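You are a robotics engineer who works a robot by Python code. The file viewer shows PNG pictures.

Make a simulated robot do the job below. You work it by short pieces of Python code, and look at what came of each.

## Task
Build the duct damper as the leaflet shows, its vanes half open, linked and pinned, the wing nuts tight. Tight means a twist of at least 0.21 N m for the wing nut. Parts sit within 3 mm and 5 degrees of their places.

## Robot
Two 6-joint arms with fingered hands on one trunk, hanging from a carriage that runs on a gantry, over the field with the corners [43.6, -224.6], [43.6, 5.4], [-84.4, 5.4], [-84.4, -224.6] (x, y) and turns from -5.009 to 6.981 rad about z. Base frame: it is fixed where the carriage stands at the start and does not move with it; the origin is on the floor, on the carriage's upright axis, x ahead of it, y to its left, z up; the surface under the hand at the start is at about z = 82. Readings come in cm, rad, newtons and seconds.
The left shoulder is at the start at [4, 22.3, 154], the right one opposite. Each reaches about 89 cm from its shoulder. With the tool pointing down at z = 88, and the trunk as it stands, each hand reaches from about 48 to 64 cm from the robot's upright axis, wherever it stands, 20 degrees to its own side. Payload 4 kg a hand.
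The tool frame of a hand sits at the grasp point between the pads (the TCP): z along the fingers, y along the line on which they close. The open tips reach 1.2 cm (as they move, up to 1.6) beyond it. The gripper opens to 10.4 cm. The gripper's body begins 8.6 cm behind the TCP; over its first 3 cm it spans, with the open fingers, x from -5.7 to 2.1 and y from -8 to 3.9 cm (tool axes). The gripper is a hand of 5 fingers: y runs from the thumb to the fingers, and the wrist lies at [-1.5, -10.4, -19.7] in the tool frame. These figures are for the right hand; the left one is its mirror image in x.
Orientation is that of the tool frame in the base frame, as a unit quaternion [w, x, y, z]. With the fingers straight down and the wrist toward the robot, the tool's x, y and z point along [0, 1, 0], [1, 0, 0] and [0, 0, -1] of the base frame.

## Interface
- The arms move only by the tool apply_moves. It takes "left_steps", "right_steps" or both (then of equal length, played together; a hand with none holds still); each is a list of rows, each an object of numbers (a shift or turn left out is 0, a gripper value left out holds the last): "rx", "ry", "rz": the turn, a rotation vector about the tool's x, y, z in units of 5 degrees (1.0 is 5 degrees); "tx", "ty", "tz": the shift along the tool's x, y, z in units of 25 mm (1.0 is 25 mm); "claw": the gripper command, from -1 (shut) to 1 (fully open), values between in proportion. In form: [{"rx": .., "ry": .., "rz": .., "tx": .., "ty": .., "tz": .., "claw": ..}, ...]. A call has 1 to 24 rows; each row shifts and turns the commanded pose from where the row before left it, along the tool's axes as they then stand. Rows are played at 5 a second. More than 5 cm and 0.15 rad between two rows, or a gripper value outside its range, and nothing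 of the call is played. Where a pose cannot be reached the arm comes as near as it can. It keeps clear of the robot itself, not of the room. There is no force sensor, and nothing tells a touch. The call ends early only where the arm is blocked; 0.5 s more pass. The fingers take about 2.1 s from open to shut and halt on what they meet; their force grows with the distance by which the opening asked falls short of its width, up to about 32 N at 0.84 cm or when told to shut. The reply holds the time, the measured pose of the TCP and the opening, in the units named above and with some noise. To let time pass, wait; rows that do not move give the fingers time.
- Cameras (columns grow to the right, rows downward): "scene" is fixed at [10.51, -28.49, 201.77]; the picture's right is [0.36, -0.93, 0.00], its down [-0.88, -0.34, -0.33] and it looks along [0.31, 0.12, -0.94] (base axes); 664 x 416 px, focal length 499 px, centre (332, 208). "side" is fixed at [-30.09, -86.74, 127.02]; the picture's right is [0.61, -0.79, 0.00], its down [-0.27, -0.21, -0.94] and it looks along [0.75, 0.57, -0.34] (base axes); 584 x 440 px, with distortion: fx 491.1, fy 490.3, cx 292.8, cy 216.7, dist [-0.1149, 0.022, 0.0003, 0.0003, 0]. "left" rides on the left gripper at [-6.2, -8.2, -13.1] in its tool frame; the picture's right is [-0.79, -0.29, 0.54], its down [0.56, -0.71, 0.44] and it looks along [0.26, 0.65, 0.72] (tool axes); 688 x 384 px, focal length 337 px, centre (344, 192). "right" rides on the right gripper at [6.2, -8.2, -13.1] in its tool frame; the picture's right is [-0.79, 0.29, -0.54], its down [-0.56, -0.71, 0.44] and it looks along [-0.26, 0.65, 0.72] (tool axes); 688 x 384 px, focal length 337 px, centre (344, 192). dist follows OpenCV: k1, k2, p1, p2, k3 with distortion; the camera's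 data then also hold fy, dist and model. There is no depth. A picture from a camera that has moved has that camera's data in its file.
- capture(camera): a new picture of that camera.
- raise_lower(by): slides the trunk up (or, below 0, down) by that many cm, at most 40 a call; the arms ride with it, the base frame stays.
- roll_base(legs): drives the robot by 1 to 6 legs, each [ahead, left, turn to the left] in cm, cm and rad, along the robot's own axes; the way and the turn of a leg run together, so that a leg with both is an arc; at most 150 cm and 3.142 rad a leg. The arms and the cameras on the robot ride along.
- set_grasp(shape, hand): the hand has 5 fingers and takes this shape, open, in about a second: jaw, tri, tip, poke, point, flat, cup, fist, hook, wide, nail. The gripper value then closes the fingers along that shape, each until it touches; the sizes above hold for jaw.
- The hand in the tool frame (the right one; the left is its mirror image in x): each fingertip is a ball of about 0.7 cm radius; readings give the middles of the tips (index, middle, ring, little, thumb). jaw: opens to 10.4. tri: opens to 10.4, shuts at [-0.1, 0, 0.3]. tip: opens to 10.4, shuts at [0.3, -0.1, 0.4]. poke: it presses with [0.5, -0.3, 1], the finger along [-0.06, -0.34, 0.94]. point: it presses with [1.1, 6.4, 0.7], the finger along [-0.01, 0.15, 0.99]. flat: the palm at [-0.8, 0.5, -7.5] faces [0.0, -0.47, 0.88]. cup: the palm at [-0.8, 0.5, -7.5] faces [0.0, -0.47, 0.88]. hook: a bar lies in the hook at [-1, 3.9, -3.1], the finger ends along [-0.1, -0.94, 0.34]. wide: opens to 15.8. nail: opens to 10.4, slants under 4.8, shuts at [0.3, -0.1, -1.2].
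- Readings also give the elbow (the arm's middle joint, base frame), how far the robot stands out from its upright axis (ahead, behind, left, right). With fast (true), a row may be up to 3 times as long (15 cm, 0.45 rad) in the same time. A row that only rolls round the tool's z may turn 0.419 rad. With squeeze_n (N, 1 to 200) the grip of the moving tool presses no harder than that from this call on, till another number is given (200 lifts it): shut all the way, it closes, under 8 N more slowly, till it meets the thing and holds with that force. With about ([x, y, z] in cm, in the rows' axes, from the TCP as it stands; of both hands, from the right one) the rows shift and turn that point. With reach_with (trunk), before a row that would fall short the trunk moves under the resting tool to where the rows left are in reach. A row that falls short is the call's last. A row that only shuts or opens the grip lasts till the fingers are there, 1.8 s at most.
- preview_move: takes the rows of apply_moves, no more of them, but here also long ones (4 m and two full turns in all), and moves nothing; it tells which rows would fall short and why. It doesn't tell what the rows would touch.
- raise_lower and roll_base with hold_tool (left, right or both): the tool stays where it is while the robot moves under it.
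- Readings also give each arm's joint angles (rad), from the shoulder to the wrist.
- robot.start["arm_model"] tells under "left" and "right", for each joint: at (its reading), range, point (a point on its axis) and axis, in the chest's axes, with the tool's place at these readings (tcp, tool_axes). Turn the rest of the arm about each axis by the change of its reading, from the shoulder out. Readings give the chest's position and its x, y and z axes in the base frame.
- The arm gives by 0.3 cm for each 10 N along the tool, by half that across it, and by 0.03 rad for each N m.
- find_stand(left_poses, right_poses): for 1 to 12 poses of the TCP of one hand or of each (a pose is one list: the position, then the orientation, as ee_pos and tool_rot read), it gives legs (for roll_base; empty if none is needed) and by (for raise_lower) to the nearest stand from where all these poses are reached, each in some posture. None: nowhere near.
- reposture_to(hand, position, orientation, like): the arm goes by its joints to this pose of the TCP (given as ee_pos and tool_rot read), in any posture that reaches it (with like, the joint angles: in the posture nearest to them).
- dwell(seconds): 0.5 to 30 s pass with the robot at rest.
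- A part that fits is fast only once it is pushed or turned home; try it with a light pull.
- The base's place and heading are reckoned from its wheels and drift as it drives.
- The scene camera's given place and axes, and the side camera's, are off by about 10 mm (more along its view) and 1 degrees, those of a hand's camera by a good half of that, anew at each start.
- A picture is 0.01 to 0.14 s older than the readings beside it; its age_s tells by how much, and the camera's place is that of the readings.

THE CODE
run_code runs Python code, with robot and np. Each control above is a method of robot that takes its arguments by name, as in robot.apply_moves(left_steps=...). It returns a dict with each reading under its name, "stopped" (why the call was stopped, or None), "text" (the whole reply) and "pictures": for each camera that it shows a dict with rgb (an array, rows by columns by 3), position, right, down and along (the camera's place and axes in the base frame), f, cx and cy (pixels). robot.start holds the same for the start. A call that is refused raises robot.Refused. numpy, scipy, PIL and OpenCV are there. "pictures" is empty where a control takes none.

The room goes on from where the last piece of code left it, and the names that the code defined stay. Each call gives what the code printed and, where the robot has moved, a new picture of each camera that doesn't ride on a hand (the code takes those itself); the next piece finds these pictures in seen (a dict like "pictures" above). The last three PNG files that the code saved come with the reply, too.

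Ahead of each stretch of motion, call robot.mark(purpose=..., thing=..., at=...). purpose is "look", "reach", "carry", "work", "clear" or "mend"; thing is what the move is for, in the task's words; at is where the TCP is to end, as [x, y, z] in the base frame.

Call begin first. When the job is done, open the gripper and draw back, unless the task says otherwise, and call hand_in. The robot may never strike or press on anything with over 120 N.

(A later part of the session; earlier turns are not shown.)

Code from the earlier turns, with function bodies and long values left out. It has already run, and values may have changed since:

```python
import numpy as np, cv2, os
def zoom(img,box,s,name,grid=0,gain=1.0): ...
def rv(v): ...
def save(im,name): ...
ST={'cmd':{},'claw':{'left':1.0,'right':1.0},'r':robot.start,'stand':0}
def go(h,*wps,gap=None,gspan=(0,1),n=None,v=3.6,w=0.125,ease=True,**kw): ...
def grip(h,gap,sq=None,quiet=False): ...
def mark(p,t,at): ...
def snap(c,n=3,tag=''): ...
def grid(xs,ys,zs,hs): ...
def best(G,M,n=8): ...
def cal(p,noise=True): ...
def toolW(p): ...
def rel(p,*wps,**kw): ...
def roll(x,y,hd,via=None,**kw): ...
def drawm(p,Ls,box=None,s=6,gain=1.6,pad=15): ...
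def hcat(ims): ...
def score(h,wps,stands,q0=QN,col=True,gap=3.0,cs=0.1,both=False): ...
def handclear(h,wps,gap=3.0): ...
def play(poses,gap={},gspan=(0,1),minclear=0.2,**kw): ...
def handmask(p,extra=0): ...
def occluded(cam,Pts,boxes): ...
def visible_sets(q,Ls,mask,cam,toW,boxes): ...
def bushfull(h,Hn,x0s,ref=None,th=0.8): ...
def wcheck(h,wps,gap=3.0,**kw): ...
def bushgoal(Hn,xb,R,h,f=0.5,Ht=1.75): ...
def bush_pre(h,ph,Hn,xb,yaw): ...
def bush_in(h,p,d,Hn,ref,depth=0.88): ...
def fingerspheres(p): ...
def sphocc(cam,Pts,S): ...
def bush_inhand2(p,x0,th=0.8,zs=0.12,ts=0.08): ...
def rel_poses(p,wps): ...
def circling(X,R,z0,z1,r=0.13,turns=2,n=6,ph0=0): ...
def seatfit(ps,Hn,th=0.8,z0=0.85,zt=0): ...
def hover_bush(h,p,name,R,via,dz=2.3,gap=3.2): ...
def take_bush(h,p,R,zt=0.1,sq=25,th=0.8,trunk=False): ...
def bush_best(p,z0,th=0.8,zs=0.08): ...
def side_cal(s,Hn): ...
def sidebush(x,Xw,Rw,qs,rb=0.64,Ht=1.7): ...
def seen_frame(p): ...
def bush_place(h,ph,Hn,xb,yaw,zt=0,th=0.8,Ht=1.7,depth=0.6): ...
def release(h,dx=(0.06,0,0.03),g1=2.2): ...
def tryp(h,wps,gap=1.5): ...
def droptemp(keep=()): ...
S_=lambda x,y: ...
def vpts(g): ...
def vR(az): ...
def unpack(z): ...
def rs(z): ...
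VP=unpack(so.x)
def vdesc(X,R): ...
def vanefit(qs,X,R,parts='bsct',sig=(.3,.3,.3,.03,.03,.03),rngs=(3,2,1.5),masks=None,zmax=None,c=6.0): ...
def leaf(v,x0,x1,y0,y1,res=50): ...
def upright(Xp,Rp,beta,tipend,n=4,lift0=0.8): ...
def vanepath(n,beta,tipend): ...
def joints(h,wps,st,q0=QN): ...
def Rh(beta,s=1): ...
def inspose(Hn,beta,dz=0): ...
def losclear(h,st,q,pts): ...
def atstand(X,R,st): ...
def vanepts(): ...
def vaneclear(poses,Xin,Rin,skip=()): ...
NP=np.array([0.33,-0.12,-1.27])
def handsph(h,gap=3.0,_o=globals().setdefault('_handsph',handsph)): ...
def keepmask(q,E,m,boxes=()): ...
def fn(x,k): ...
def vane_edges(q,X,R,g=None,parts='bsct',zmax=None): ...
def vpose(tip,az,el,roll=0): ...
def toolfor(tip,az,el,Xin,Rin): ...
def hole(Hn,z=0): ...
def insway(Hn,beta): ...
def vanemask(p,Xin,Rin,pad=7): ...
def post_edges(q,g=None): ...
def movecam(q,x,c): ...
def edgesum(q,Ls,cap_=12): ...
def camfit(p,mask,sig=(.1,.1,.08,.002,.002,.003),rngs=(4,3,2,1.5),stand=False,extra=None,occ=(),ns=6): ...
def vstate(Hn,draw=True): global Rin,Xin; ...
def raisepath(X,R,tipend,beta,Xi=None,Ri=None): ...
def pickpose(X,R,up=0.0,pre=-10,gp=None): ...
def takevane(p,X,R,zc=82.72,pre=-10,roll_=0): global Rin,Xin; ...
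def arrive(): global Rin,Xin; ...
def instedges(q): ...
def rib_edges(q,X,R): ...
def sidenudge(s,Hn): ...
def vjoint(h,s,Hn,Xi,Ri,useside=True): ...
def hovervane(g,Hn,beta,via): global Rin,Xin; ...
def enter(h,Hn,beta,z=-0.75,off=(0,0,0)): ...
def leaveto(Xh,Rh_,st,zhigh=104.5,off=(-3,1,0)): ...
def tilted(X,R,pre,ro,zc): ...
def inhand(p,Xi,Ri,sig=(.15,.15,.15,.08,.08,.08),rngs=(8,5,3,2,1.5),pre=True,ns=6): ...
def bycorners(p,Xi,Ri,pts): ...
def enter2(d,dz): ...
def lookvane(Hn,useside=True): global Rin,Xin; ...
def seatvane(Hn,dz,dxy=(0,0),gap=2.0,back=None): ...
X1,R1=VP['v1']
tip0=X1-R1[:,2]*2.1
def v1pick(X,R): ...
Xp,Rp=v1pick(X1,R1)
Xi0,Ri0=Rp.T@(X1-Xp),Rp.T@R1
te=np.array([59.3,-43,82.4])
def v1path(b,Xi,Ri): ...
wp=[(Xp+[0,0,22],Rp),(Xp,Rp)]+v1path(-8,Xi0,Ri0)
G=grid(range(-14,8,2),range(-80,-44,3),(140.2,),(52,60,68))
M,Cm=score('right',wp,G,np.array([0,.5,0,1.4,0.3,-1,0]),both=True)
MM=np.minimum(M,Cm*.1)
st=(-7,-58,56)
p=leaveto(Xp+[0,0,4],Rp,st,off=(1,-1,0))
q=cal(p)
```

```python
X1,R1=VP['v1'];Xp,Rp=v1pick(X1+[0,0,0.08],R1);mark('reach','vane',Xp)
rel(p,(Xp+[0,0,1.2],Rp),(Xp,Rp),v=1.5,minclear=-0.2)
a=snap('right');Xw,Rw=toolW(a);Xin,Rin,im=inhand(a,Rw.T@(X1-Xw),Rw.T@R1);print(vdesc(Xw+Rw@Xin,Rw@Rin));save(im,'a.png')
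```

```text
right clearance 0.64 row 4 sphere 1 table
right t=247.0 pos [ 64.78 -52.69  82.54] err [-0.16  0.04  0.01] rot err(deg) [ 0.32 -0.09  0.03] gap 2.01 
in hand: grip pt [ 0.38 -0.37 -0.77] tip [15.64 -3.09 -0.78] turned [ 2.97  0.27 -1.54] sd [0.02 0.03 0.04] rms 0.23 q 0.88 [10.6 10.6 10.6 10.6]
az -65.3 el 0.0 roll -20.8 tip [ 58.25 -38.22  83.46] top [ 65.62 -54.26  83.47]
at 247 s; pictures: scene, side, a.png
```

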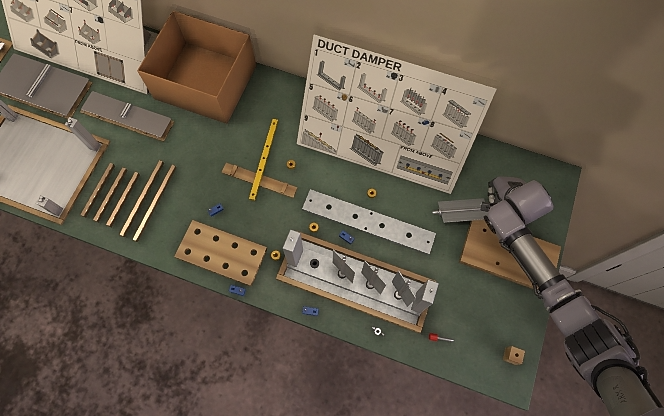

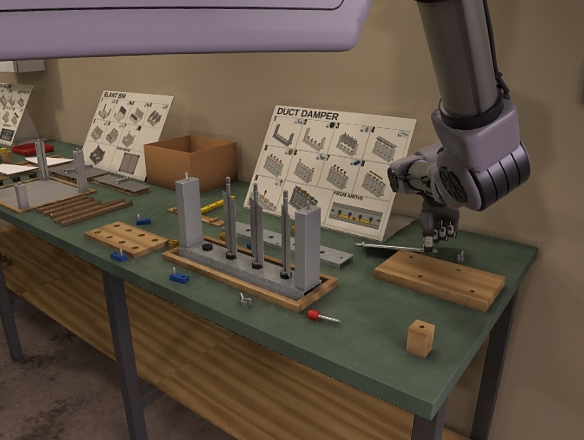

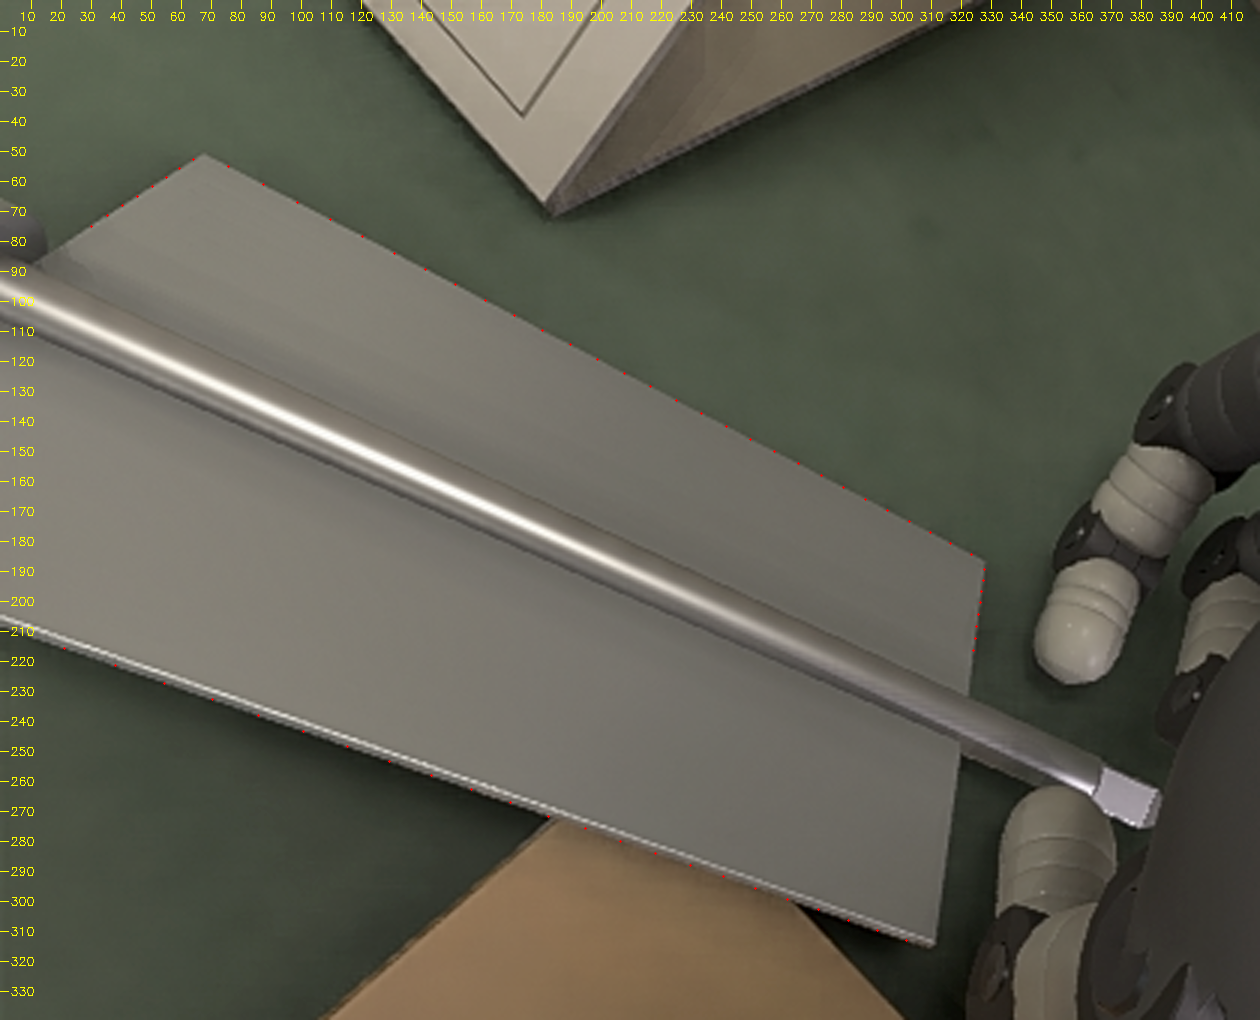

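```python
X,R=ST['cmd']['right'];go('right',X+R@[-0.15,-0.18,0.27],n=1,quiet=True,minclear=-0.3)
r=grip('right',0,6,quiet=True);r=play({'right':[ST['cmd']['right']]*2},minclear=-1);print(r['right_fingertips'])
g=snap('right');Xw,Rw=toolW(g);Xin,Rin,im=inhand(g,Xin-[-0.15,-0.18,0.27],Rin);print(vdesc(Xw+Rw@Xin,Rw@Rin));save(im,'b.png')
assert 0.1<r['right_finger_gap']<0.65
tip0=Xw+Rw@(Xin-Rin[:,2]*2.1);w1=v1path(-8,Xin,Rin)[:3]
mark('carry','vane',w1[-1][0]);rel(g,*w1,v=2.4,w=0.09,minclear=-0.5)
g2=snap('right');print(g2['tips'][[0,4]]);Xin,Rin,im=inhand(g2,Xin,Rin);Xw,Rw=toolW(g2);print(vdesc(Xw+Rw@Xin,Rw@Rin));save(im,'a.png')
```

```text
right clearance 0.38 row 0 sphere 9 board
right clearance 0.59 row 0 sphere 1 table
right t=250.1 pos [ 64.51 -52.84  82.23] err [-0.25  0.1  -0.08] rot err(deg) [ 0.32 -0.1  -0.06] gap 0.33 
[[0.61, 0.63, -1.18], [-0.92, -0.36, -5.93], [-2.66, -0.46, -6.59], [-4.26, -0.79, -6.96], [0.05, -1.09, -1.36]]
in hand: grip pt [ 0.57 -0.26 -1.04] tip [15.89 -2.64 -1.14] turned [0.22 0.3  1.29] sd [0.02 0.03 0.04] rms 0.18 q 0.90 [10.7 10.7 10.7 10.7]
az -66.6 el 0.0 roll -21.0 tip [ 58.45 -37.88  83.42] top [ 65.45 -54.09  83.43]
right t=252.9 pos [ 64.8  -54.24  92.48] err [-0.1   0.16 -0.08] rot err(deg) [ 0.47 -0.05 -0.3 ] gap 0.18 
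[[ 0.61  0.63 -1.18]
 [ 0.03 -1.1  -1.4 ]]
in hand: grip pt [ 0.55 -0.28 -0.8 ] tip [15.68 -3.65 -0.9 ] turned [-4.    0.61 -1.7 ] sd [0.01 0.02 0.04] rms 0.17 q 0.99 [10.7 10.7 10.7 10.7]
az -59.1 el 42.7 roll -8.2 tip [ 58.36 -43.74  82.15] top [ 65.02 -54.87  94.12]
at 253 s; pictures: scene, side, b.png, a.png
```

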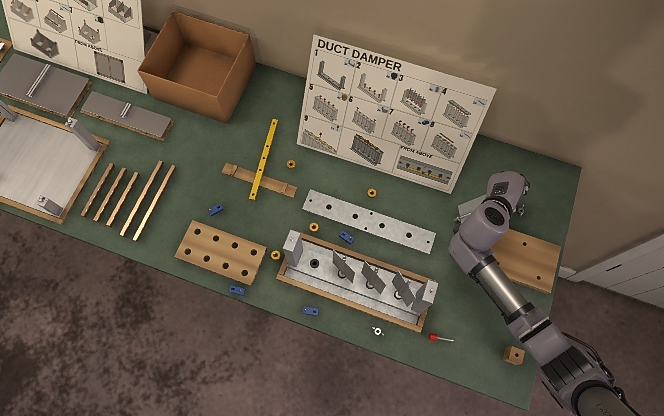

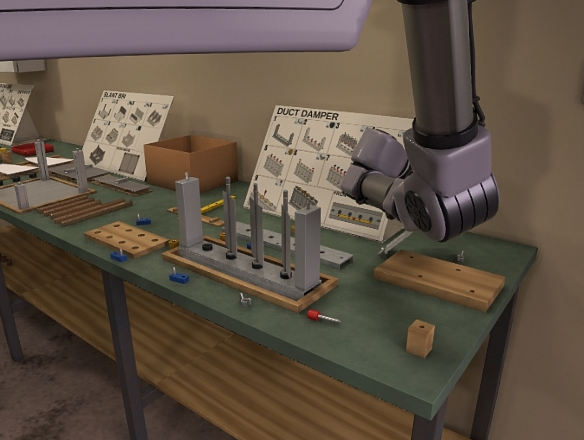

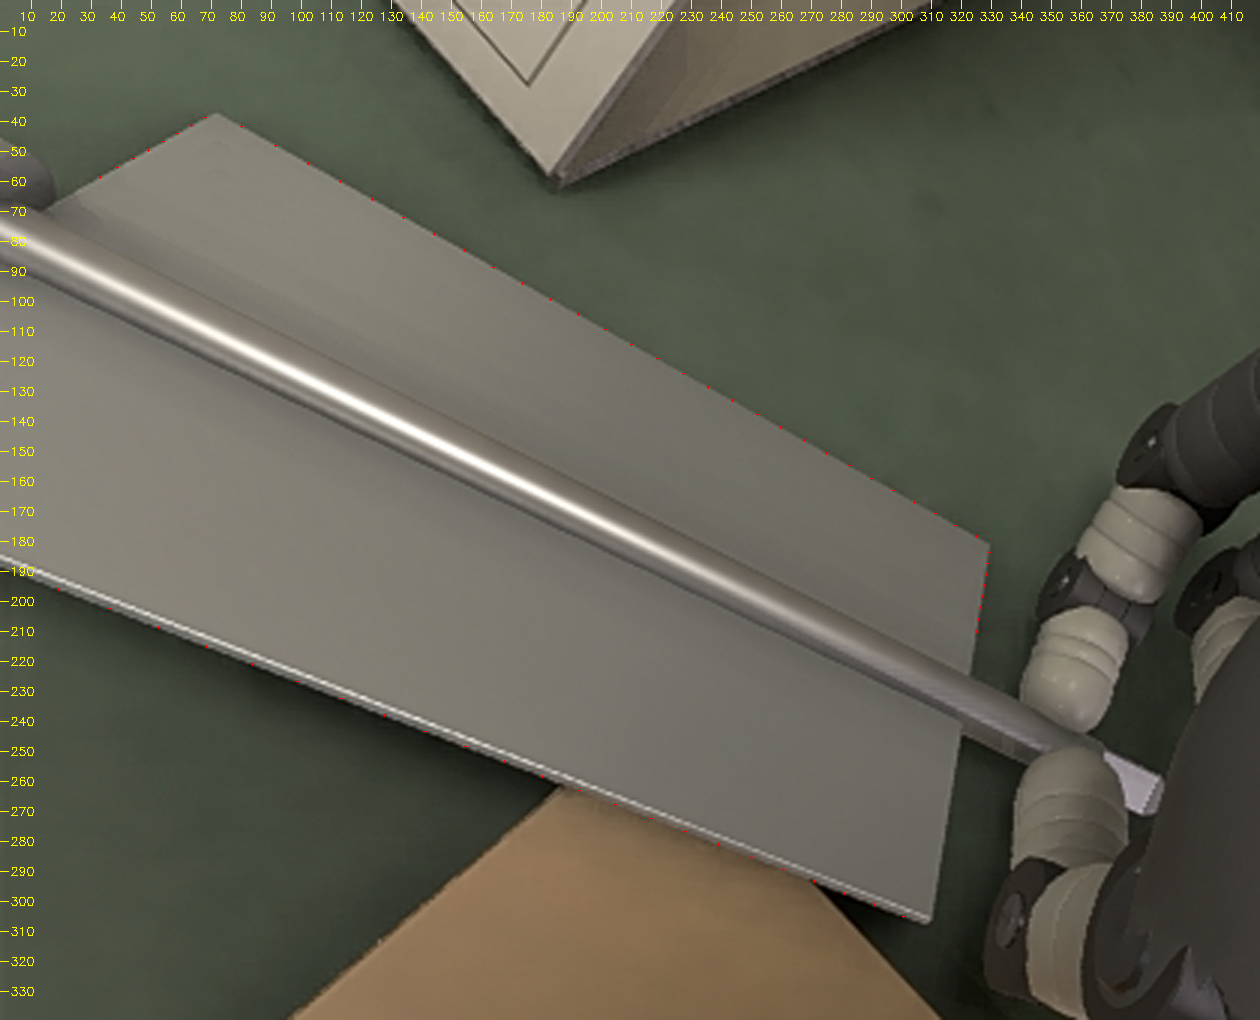

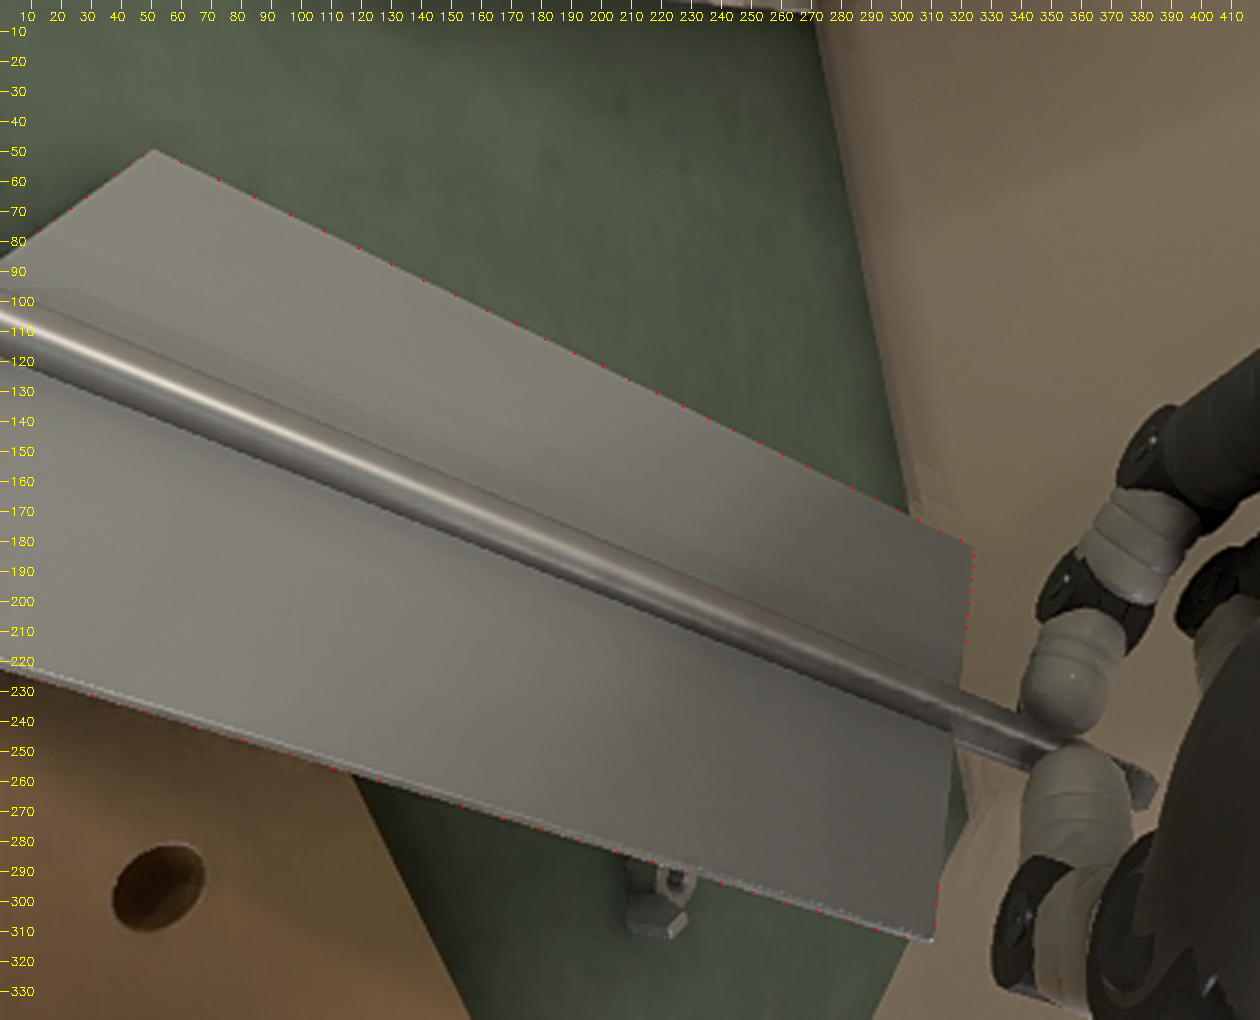

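```python
te=np.array([58.4,-43.7,82.3]);w2=v1path(-8,Xin,Rin)[3:]
print(vaneclear([(Xw,Rw)]+w2,Xin,Rin,('table',)),handclear('right',[(Xw,Rw)]+w2,.8))
beta=-15;print(handclear('right',insway(1,beta)[1:],.3),handclear('right',insway(1,beta)[1:],1.4))
mark('carry','vane',toolfor(hole(1,0.7),beta,90,Xin,Rin)[0])
rel(g2,*w2,v=2.8,w=0.11)
roll(-33,-15,52,via=[(-32,-57,55)])
g5=arrive()
```

```text
(0.95, 18, 0, 'board') (4.05, 14, 32, 'postR')
(0.05, 2, 2, 'postL') (0.12, 2, 2, 'postL')
right t=257.2 pos [ 50.62 -54.35 104.12] err [-0.28 -0.11 -0.06] rot err(deg) [ 0.45  0.19 -0.  ] gap 0.07 
legs [[-13.31, 20.93, -0.02], [33.17, 25.79, -0.05]] chest [-33.04 -14.79 140.26] 51.28 [-32.96, -14.76, 0.892] None
left t=261.5 pos [-34.69  46.78 102.72] err [-0.1  -0.09  0.05] rot err(deg) [ 0.21 -0.05 -0.2 ] gap 3.36 
right t=261.5 pos [ 24.89 -16.22 103.95] err [-0.38 -0.   -0.24] rot err(deg) [ 0.48  0.02 -0.48] gap 0.06 
in hand: grip pt [ 0.64 -0.3  -0.73] tip [15.74 -3.76 -0.47] turned [ 1.67 -0.71 -1.53] sd [0.01 0.03 0.05] rms 0.21 q 0.82 [9.  8.9 8.8 8.6]
cam nudge [-0.03 -0.17  0.12] [-0.12 -0.12 -0.06] sd [0.02 0.1  0.04] [0.08 0.1  0.22] rms 0.24 q 0.73 [9.5 9.5 9.5 9.2 9.2]
stand [ 0.17 -0.02] -0.269906974318471
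az 141.6 el 88.6 roll -0.2 tip [ 24.69 -16.37  88.06] top [ 24.36 -16.11 105.7 ]
at 262 s; pictures: scene, side, a.png
```

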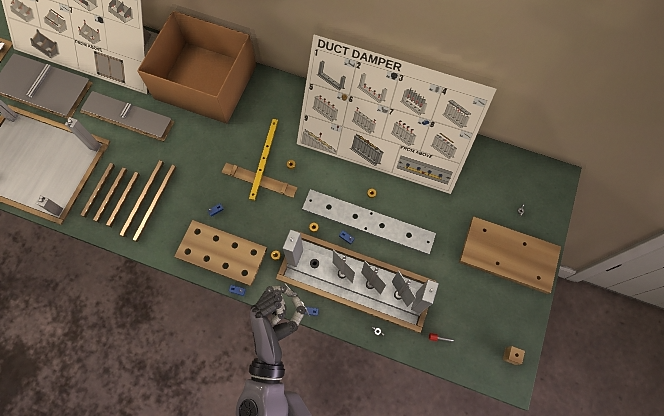

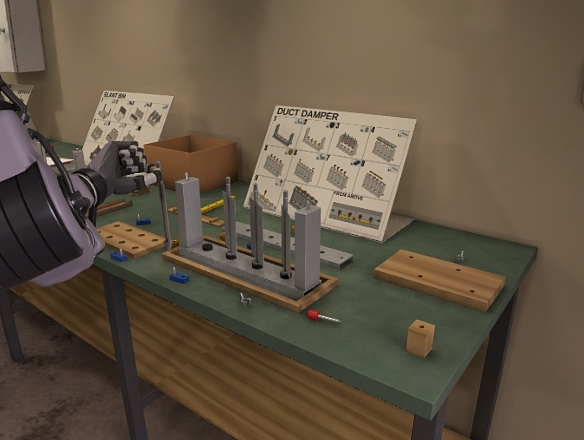

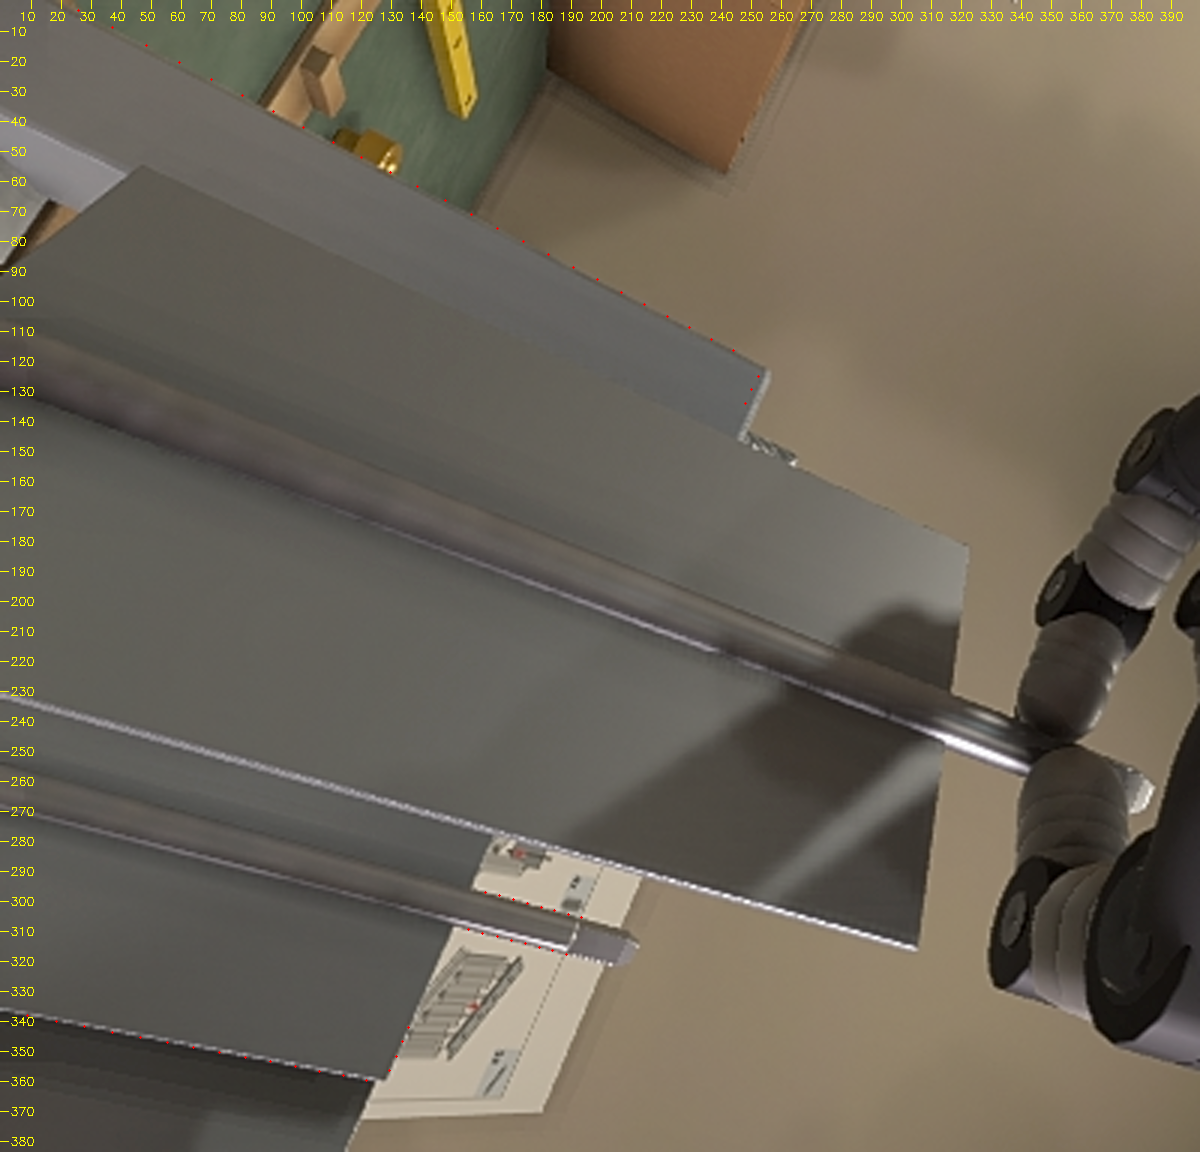

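```python
Xw,Rw=toolW(g5);w=[toolfor(hole(1,2.2)+[-4,-1.1,0],beta,90,Xin,Rin),toolfor(hole(1,1.4)+[-0.3,-0.9,0],beta,90,Xin,Rin),toolfor(hole(1,0.6)+[0,-0.15,0],beta,90,Xin,Rin)];print(vaneclear([(Xw,Rw)]+w,Xin,Rin,('V2',)),handclear('right',w,.3))
rel(g5,*w,v=2.6)
h1=lookvane(1)
```

```text
(0.72, 9, 43, 'postL') (1.38, 4, 1, 'studL')
right t=264.0 pos [ 35.78 -15.85 101.79] err [-0.45 -0.22 -0.14] rot err(deg) [ 0.53  0.16 -0.44] gap 0.06 
in hand: grip pt [ 0.65 -0.31 -0.74] tip [15.75 -3.79 -0.41] turned [ 3.09  0.05 -1.29] sd [0.01 0.02 0.04] rms 0.19 q 0.92 [10.5 10.5  9.8  9.6]
cam nudge [0.05 0.16 0.04] [-0.   -0.05  0.09] sd [0.02 0.04 0.03] [0.07 0.1  0.15] rms 0.28 q 0.70 [8.7 8.7 5.6 3.2]
side nudge [-0.03  0.05]
joint: tip-hole [-0.17 -0.23  0.38] axis [-0.  0.  1.] blade az 69.0 tool nudge [-0.16  0.01 -0.  ] turn [ 0.13 -0.01  0.  ] q [0.93, 0.69]
at 264 s; pictures: scene, side, c.png, b.png, a.png
```

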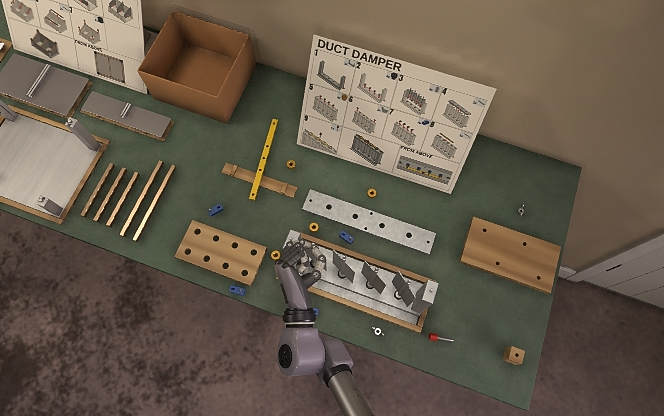

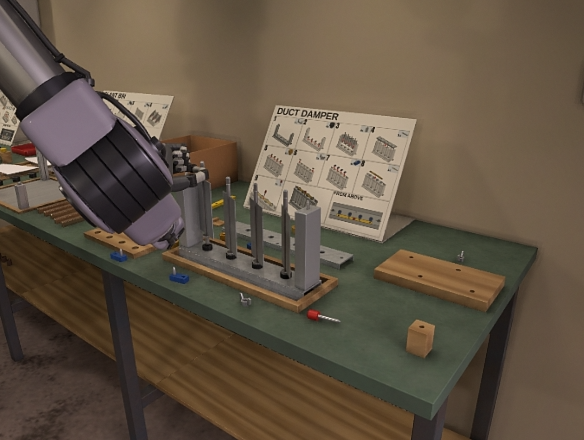

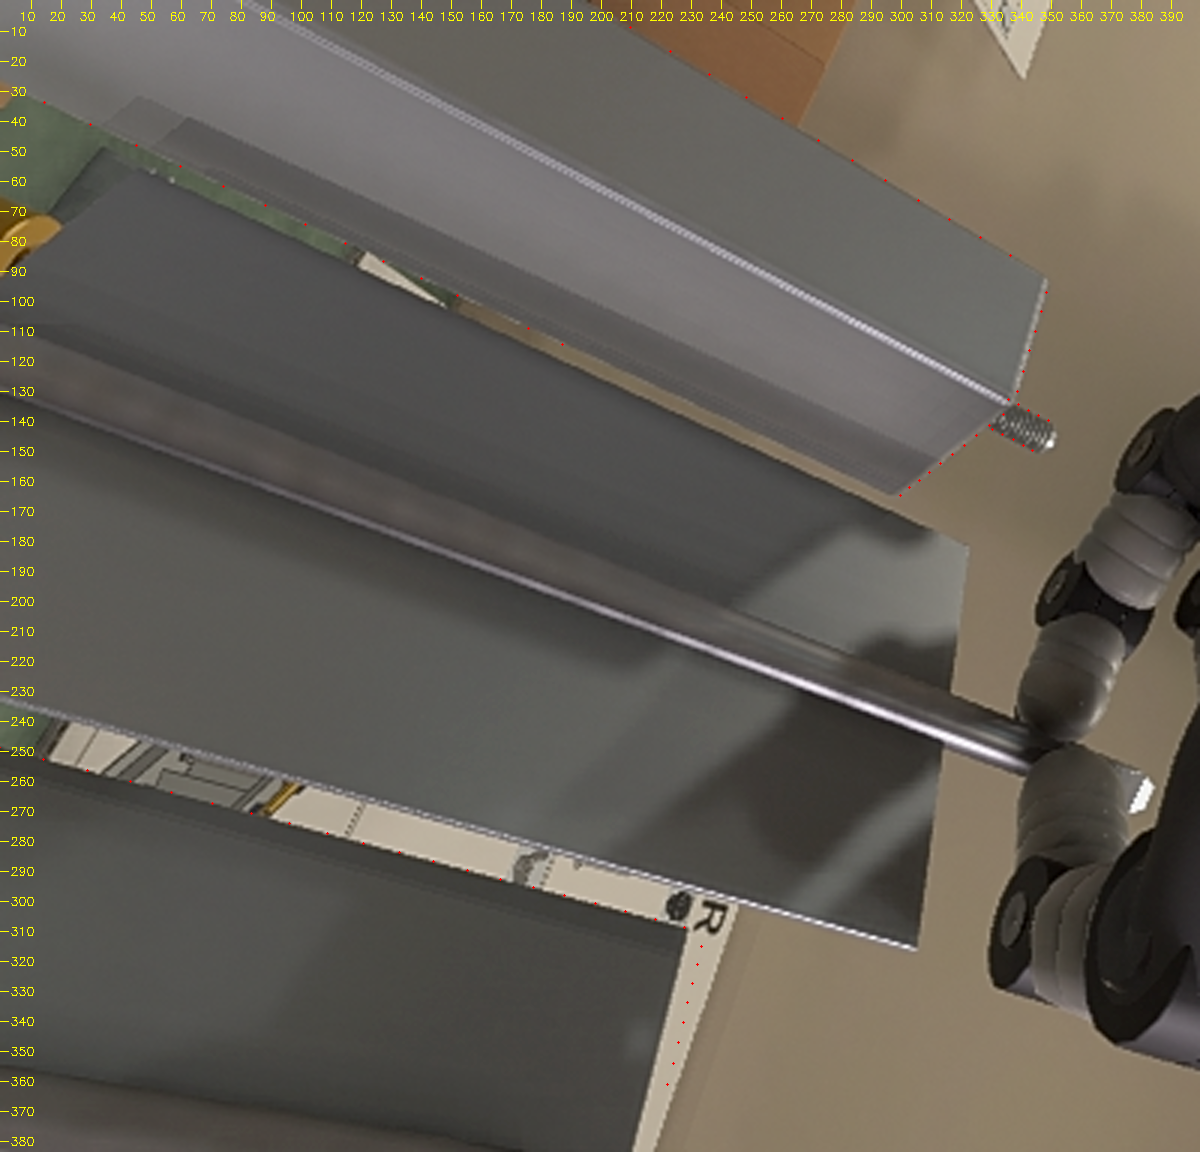

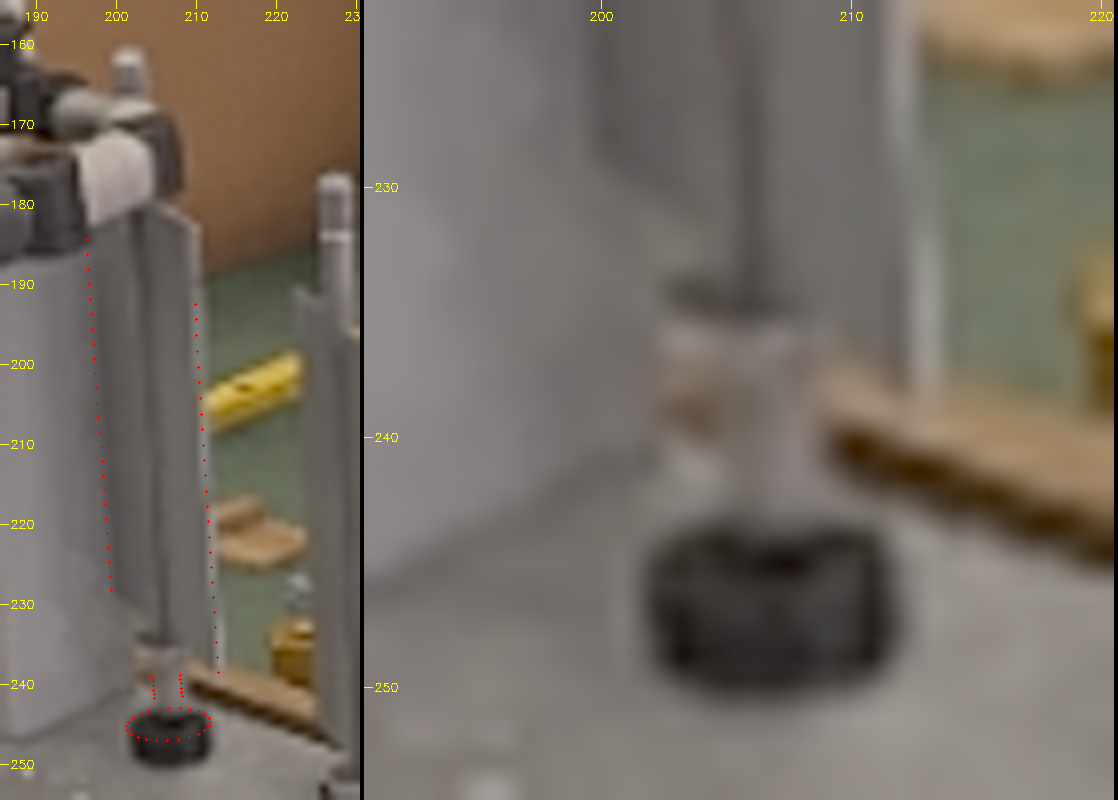

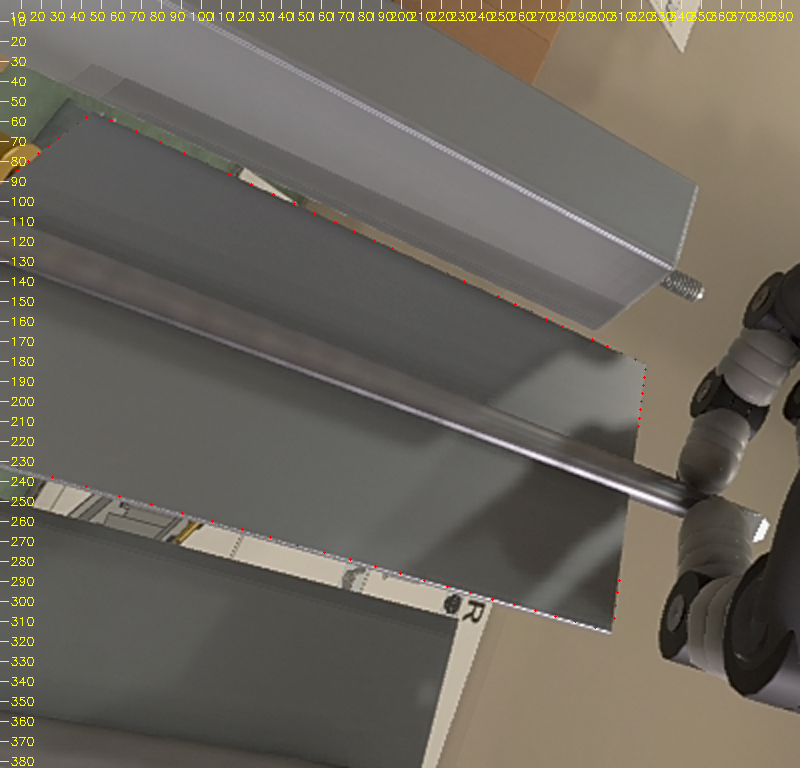

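```python
enter2(h1['d'],1.15)
h2=lookvane(1);print(h2['tips'][[0,4]])
```

```text
right clearance 0.88 row 2 sphere 2 studL
right clearance 0.53 row 3 sphere 2 studL
right t=266.1 pos [ 36.04 -15.57 100.69] err [-0.36 -0.18 -0.09] rot err(deg) [ 0.53  0.16 -0.44] gap 0.06 
in hand: grip pt [ 0.66 -0.32 -0.75] tip [15.78 -3.71 -0.46] turned [-0.16  0.19  0.33] sd [0.01 0.03 0.05] rms 0.22 q 0.90 [10.3 10.3 10.2  7.3]
cam nudge [0.02 0.03 0.06] [-0.03 -0.06  0.02] sd [0.02 0.04 0.03] [0.08 0.1  0.16] rms 0.30 q 0.73 [8.7 8.7 8.7 8.7]
joint: tip-hole [ 0.11  0.1  -0.7 ] axis [-0. -0.  1.] blade az 69.1 tool nudge [-0.16  0.01  0.  ] turn [ 0.07 -0.11  0.03] q [0.89, 0.71]
[[ 0.62  0.48 -1.11]
 [ 0.   -1.08 -1.33]]
at 266 s; pictures: scene, side, c.png, b.png, a.png
```

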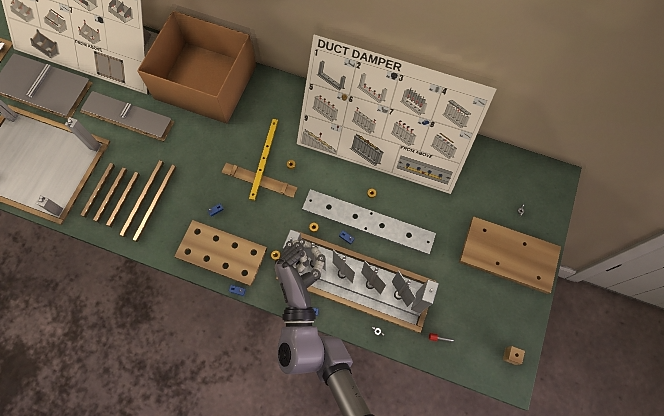

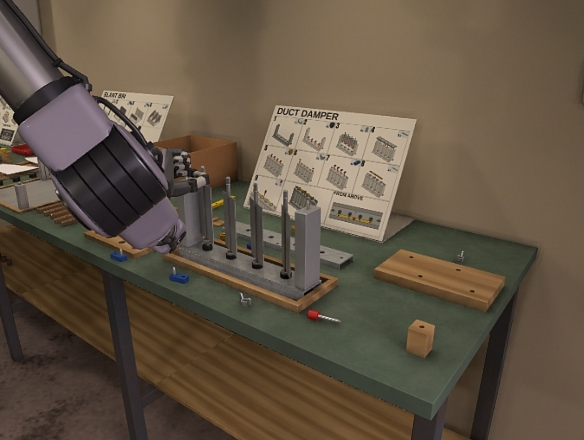

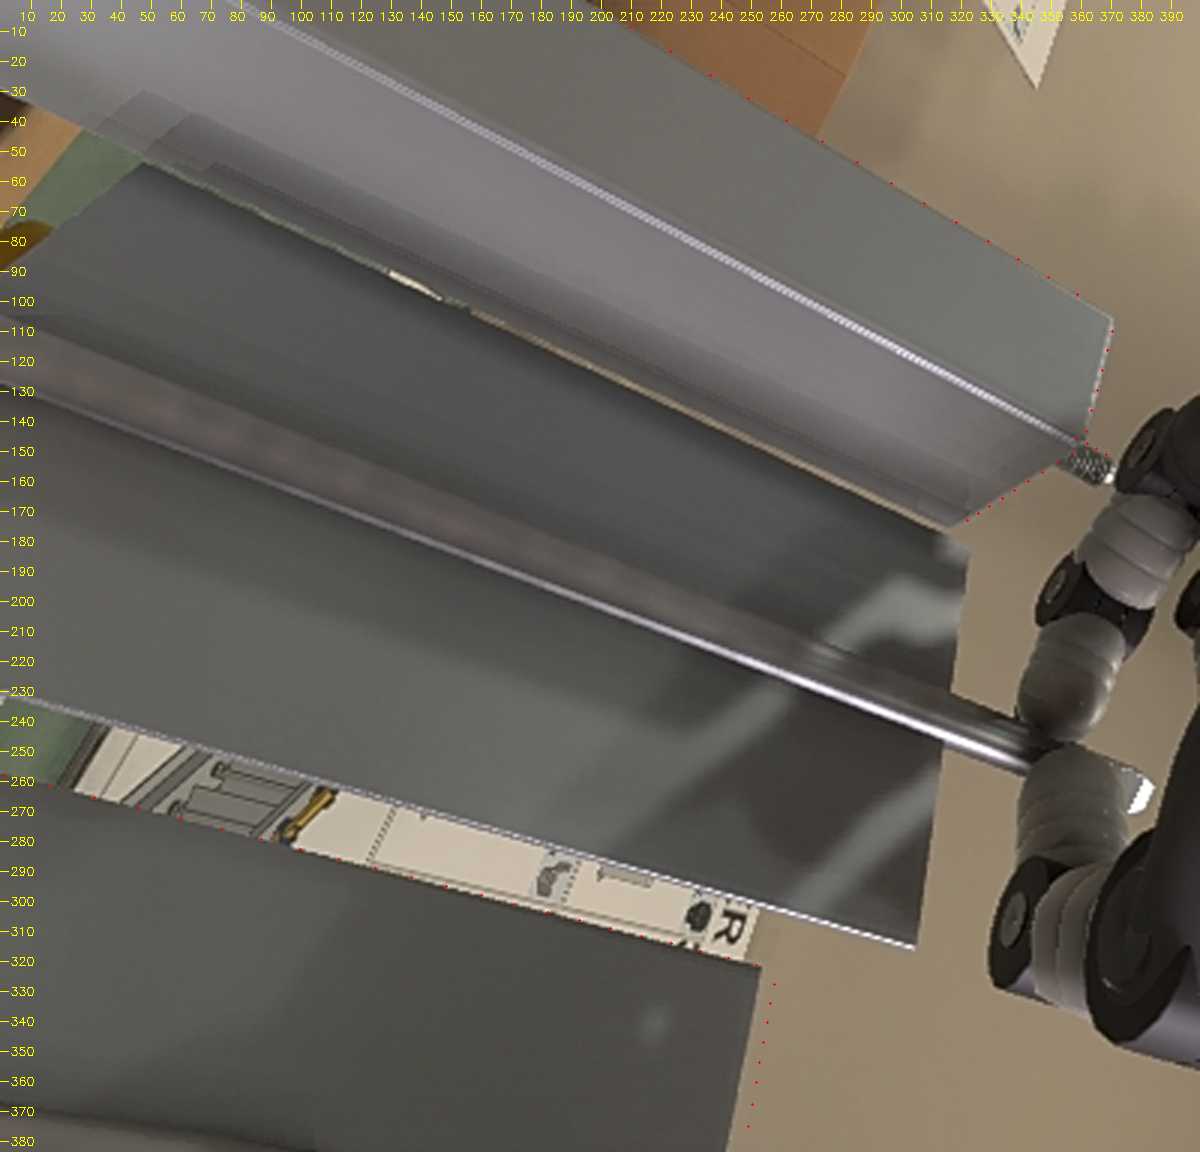

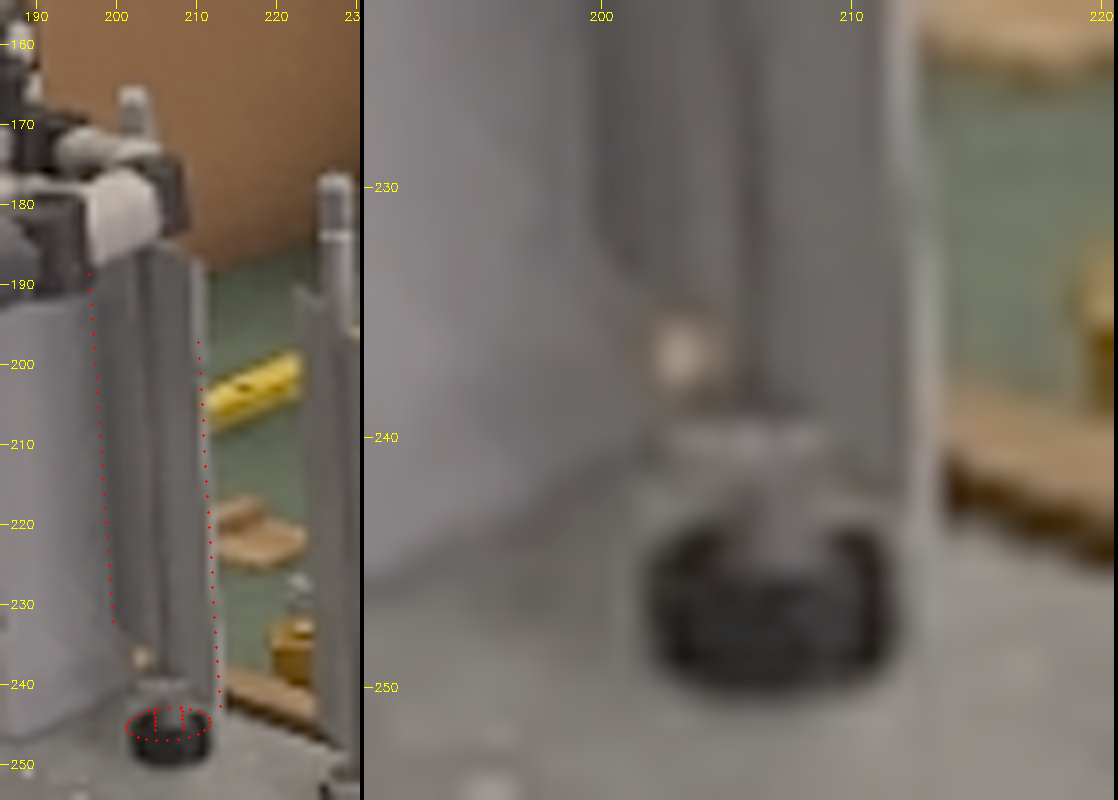

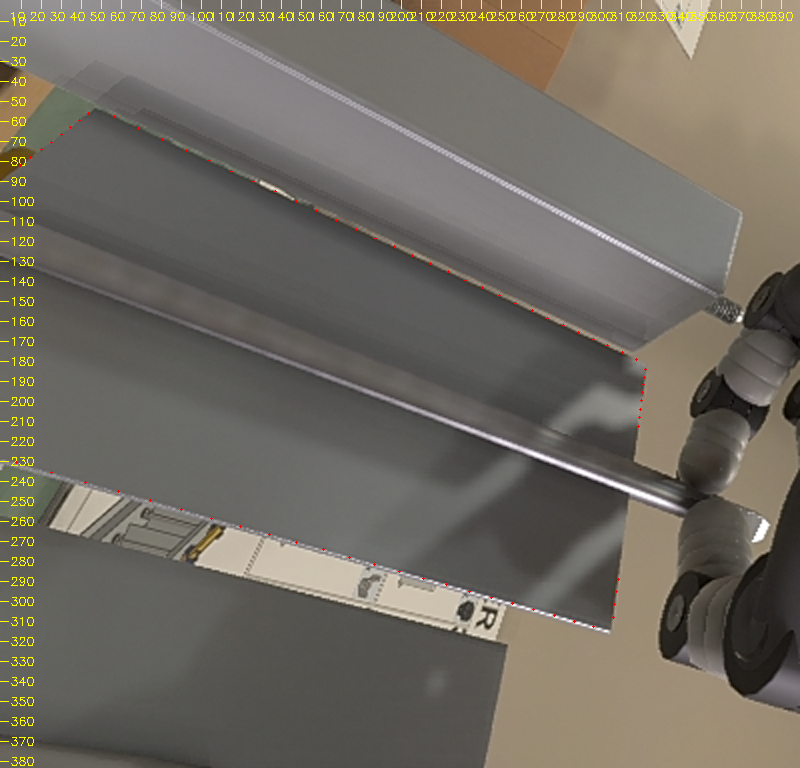

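```python
seatvane(1,0.75,(-0.05,-0.15),gap=1.3,back=(-4,0,2.2))
sd_=snap('side');sc=snap('scene');save(hcat([zoom(sd_['rgb'],(170,160,330,300),6,None,10,1.4),zoom(sc['rgb'],(270,220,450,340),5,None,10,1.3)]),'a.png')
```

```text
right clearance 0.44 row 3 sphere 2 postL
right clearance 0.30 row 0 sphere 1 studL
right t=270.2 pos [ 32.19 -15.77 102.05] err [-0.16 -0.23 -0.18] rot err(deg) [ 0.45  0.18 -0.52] gap 1.19 
in hand: grip pt [3.2  0.21 2.99] tip [18.32 -3.19  3.38] turned [ 2.38  0.2  -1.29] sd [0.01 0.06 0.12] rms 0.29 q 0.69 [10.   9.1  9.   9. ]
cam nudge [-0.06  0.16 -0.1 ] [-0.03 -0.01  0.15] sd [0.02 0.05 0.03] [0.07 0.1  0.15] rms 0.31 q 0.60 [9.2 9.1 5.7]
[0.15 0.07 0.36] [-0.01 -0.    1.  ] 69.96389012195665
at 270 s; pictures: scene, side, b.png, a.png
```

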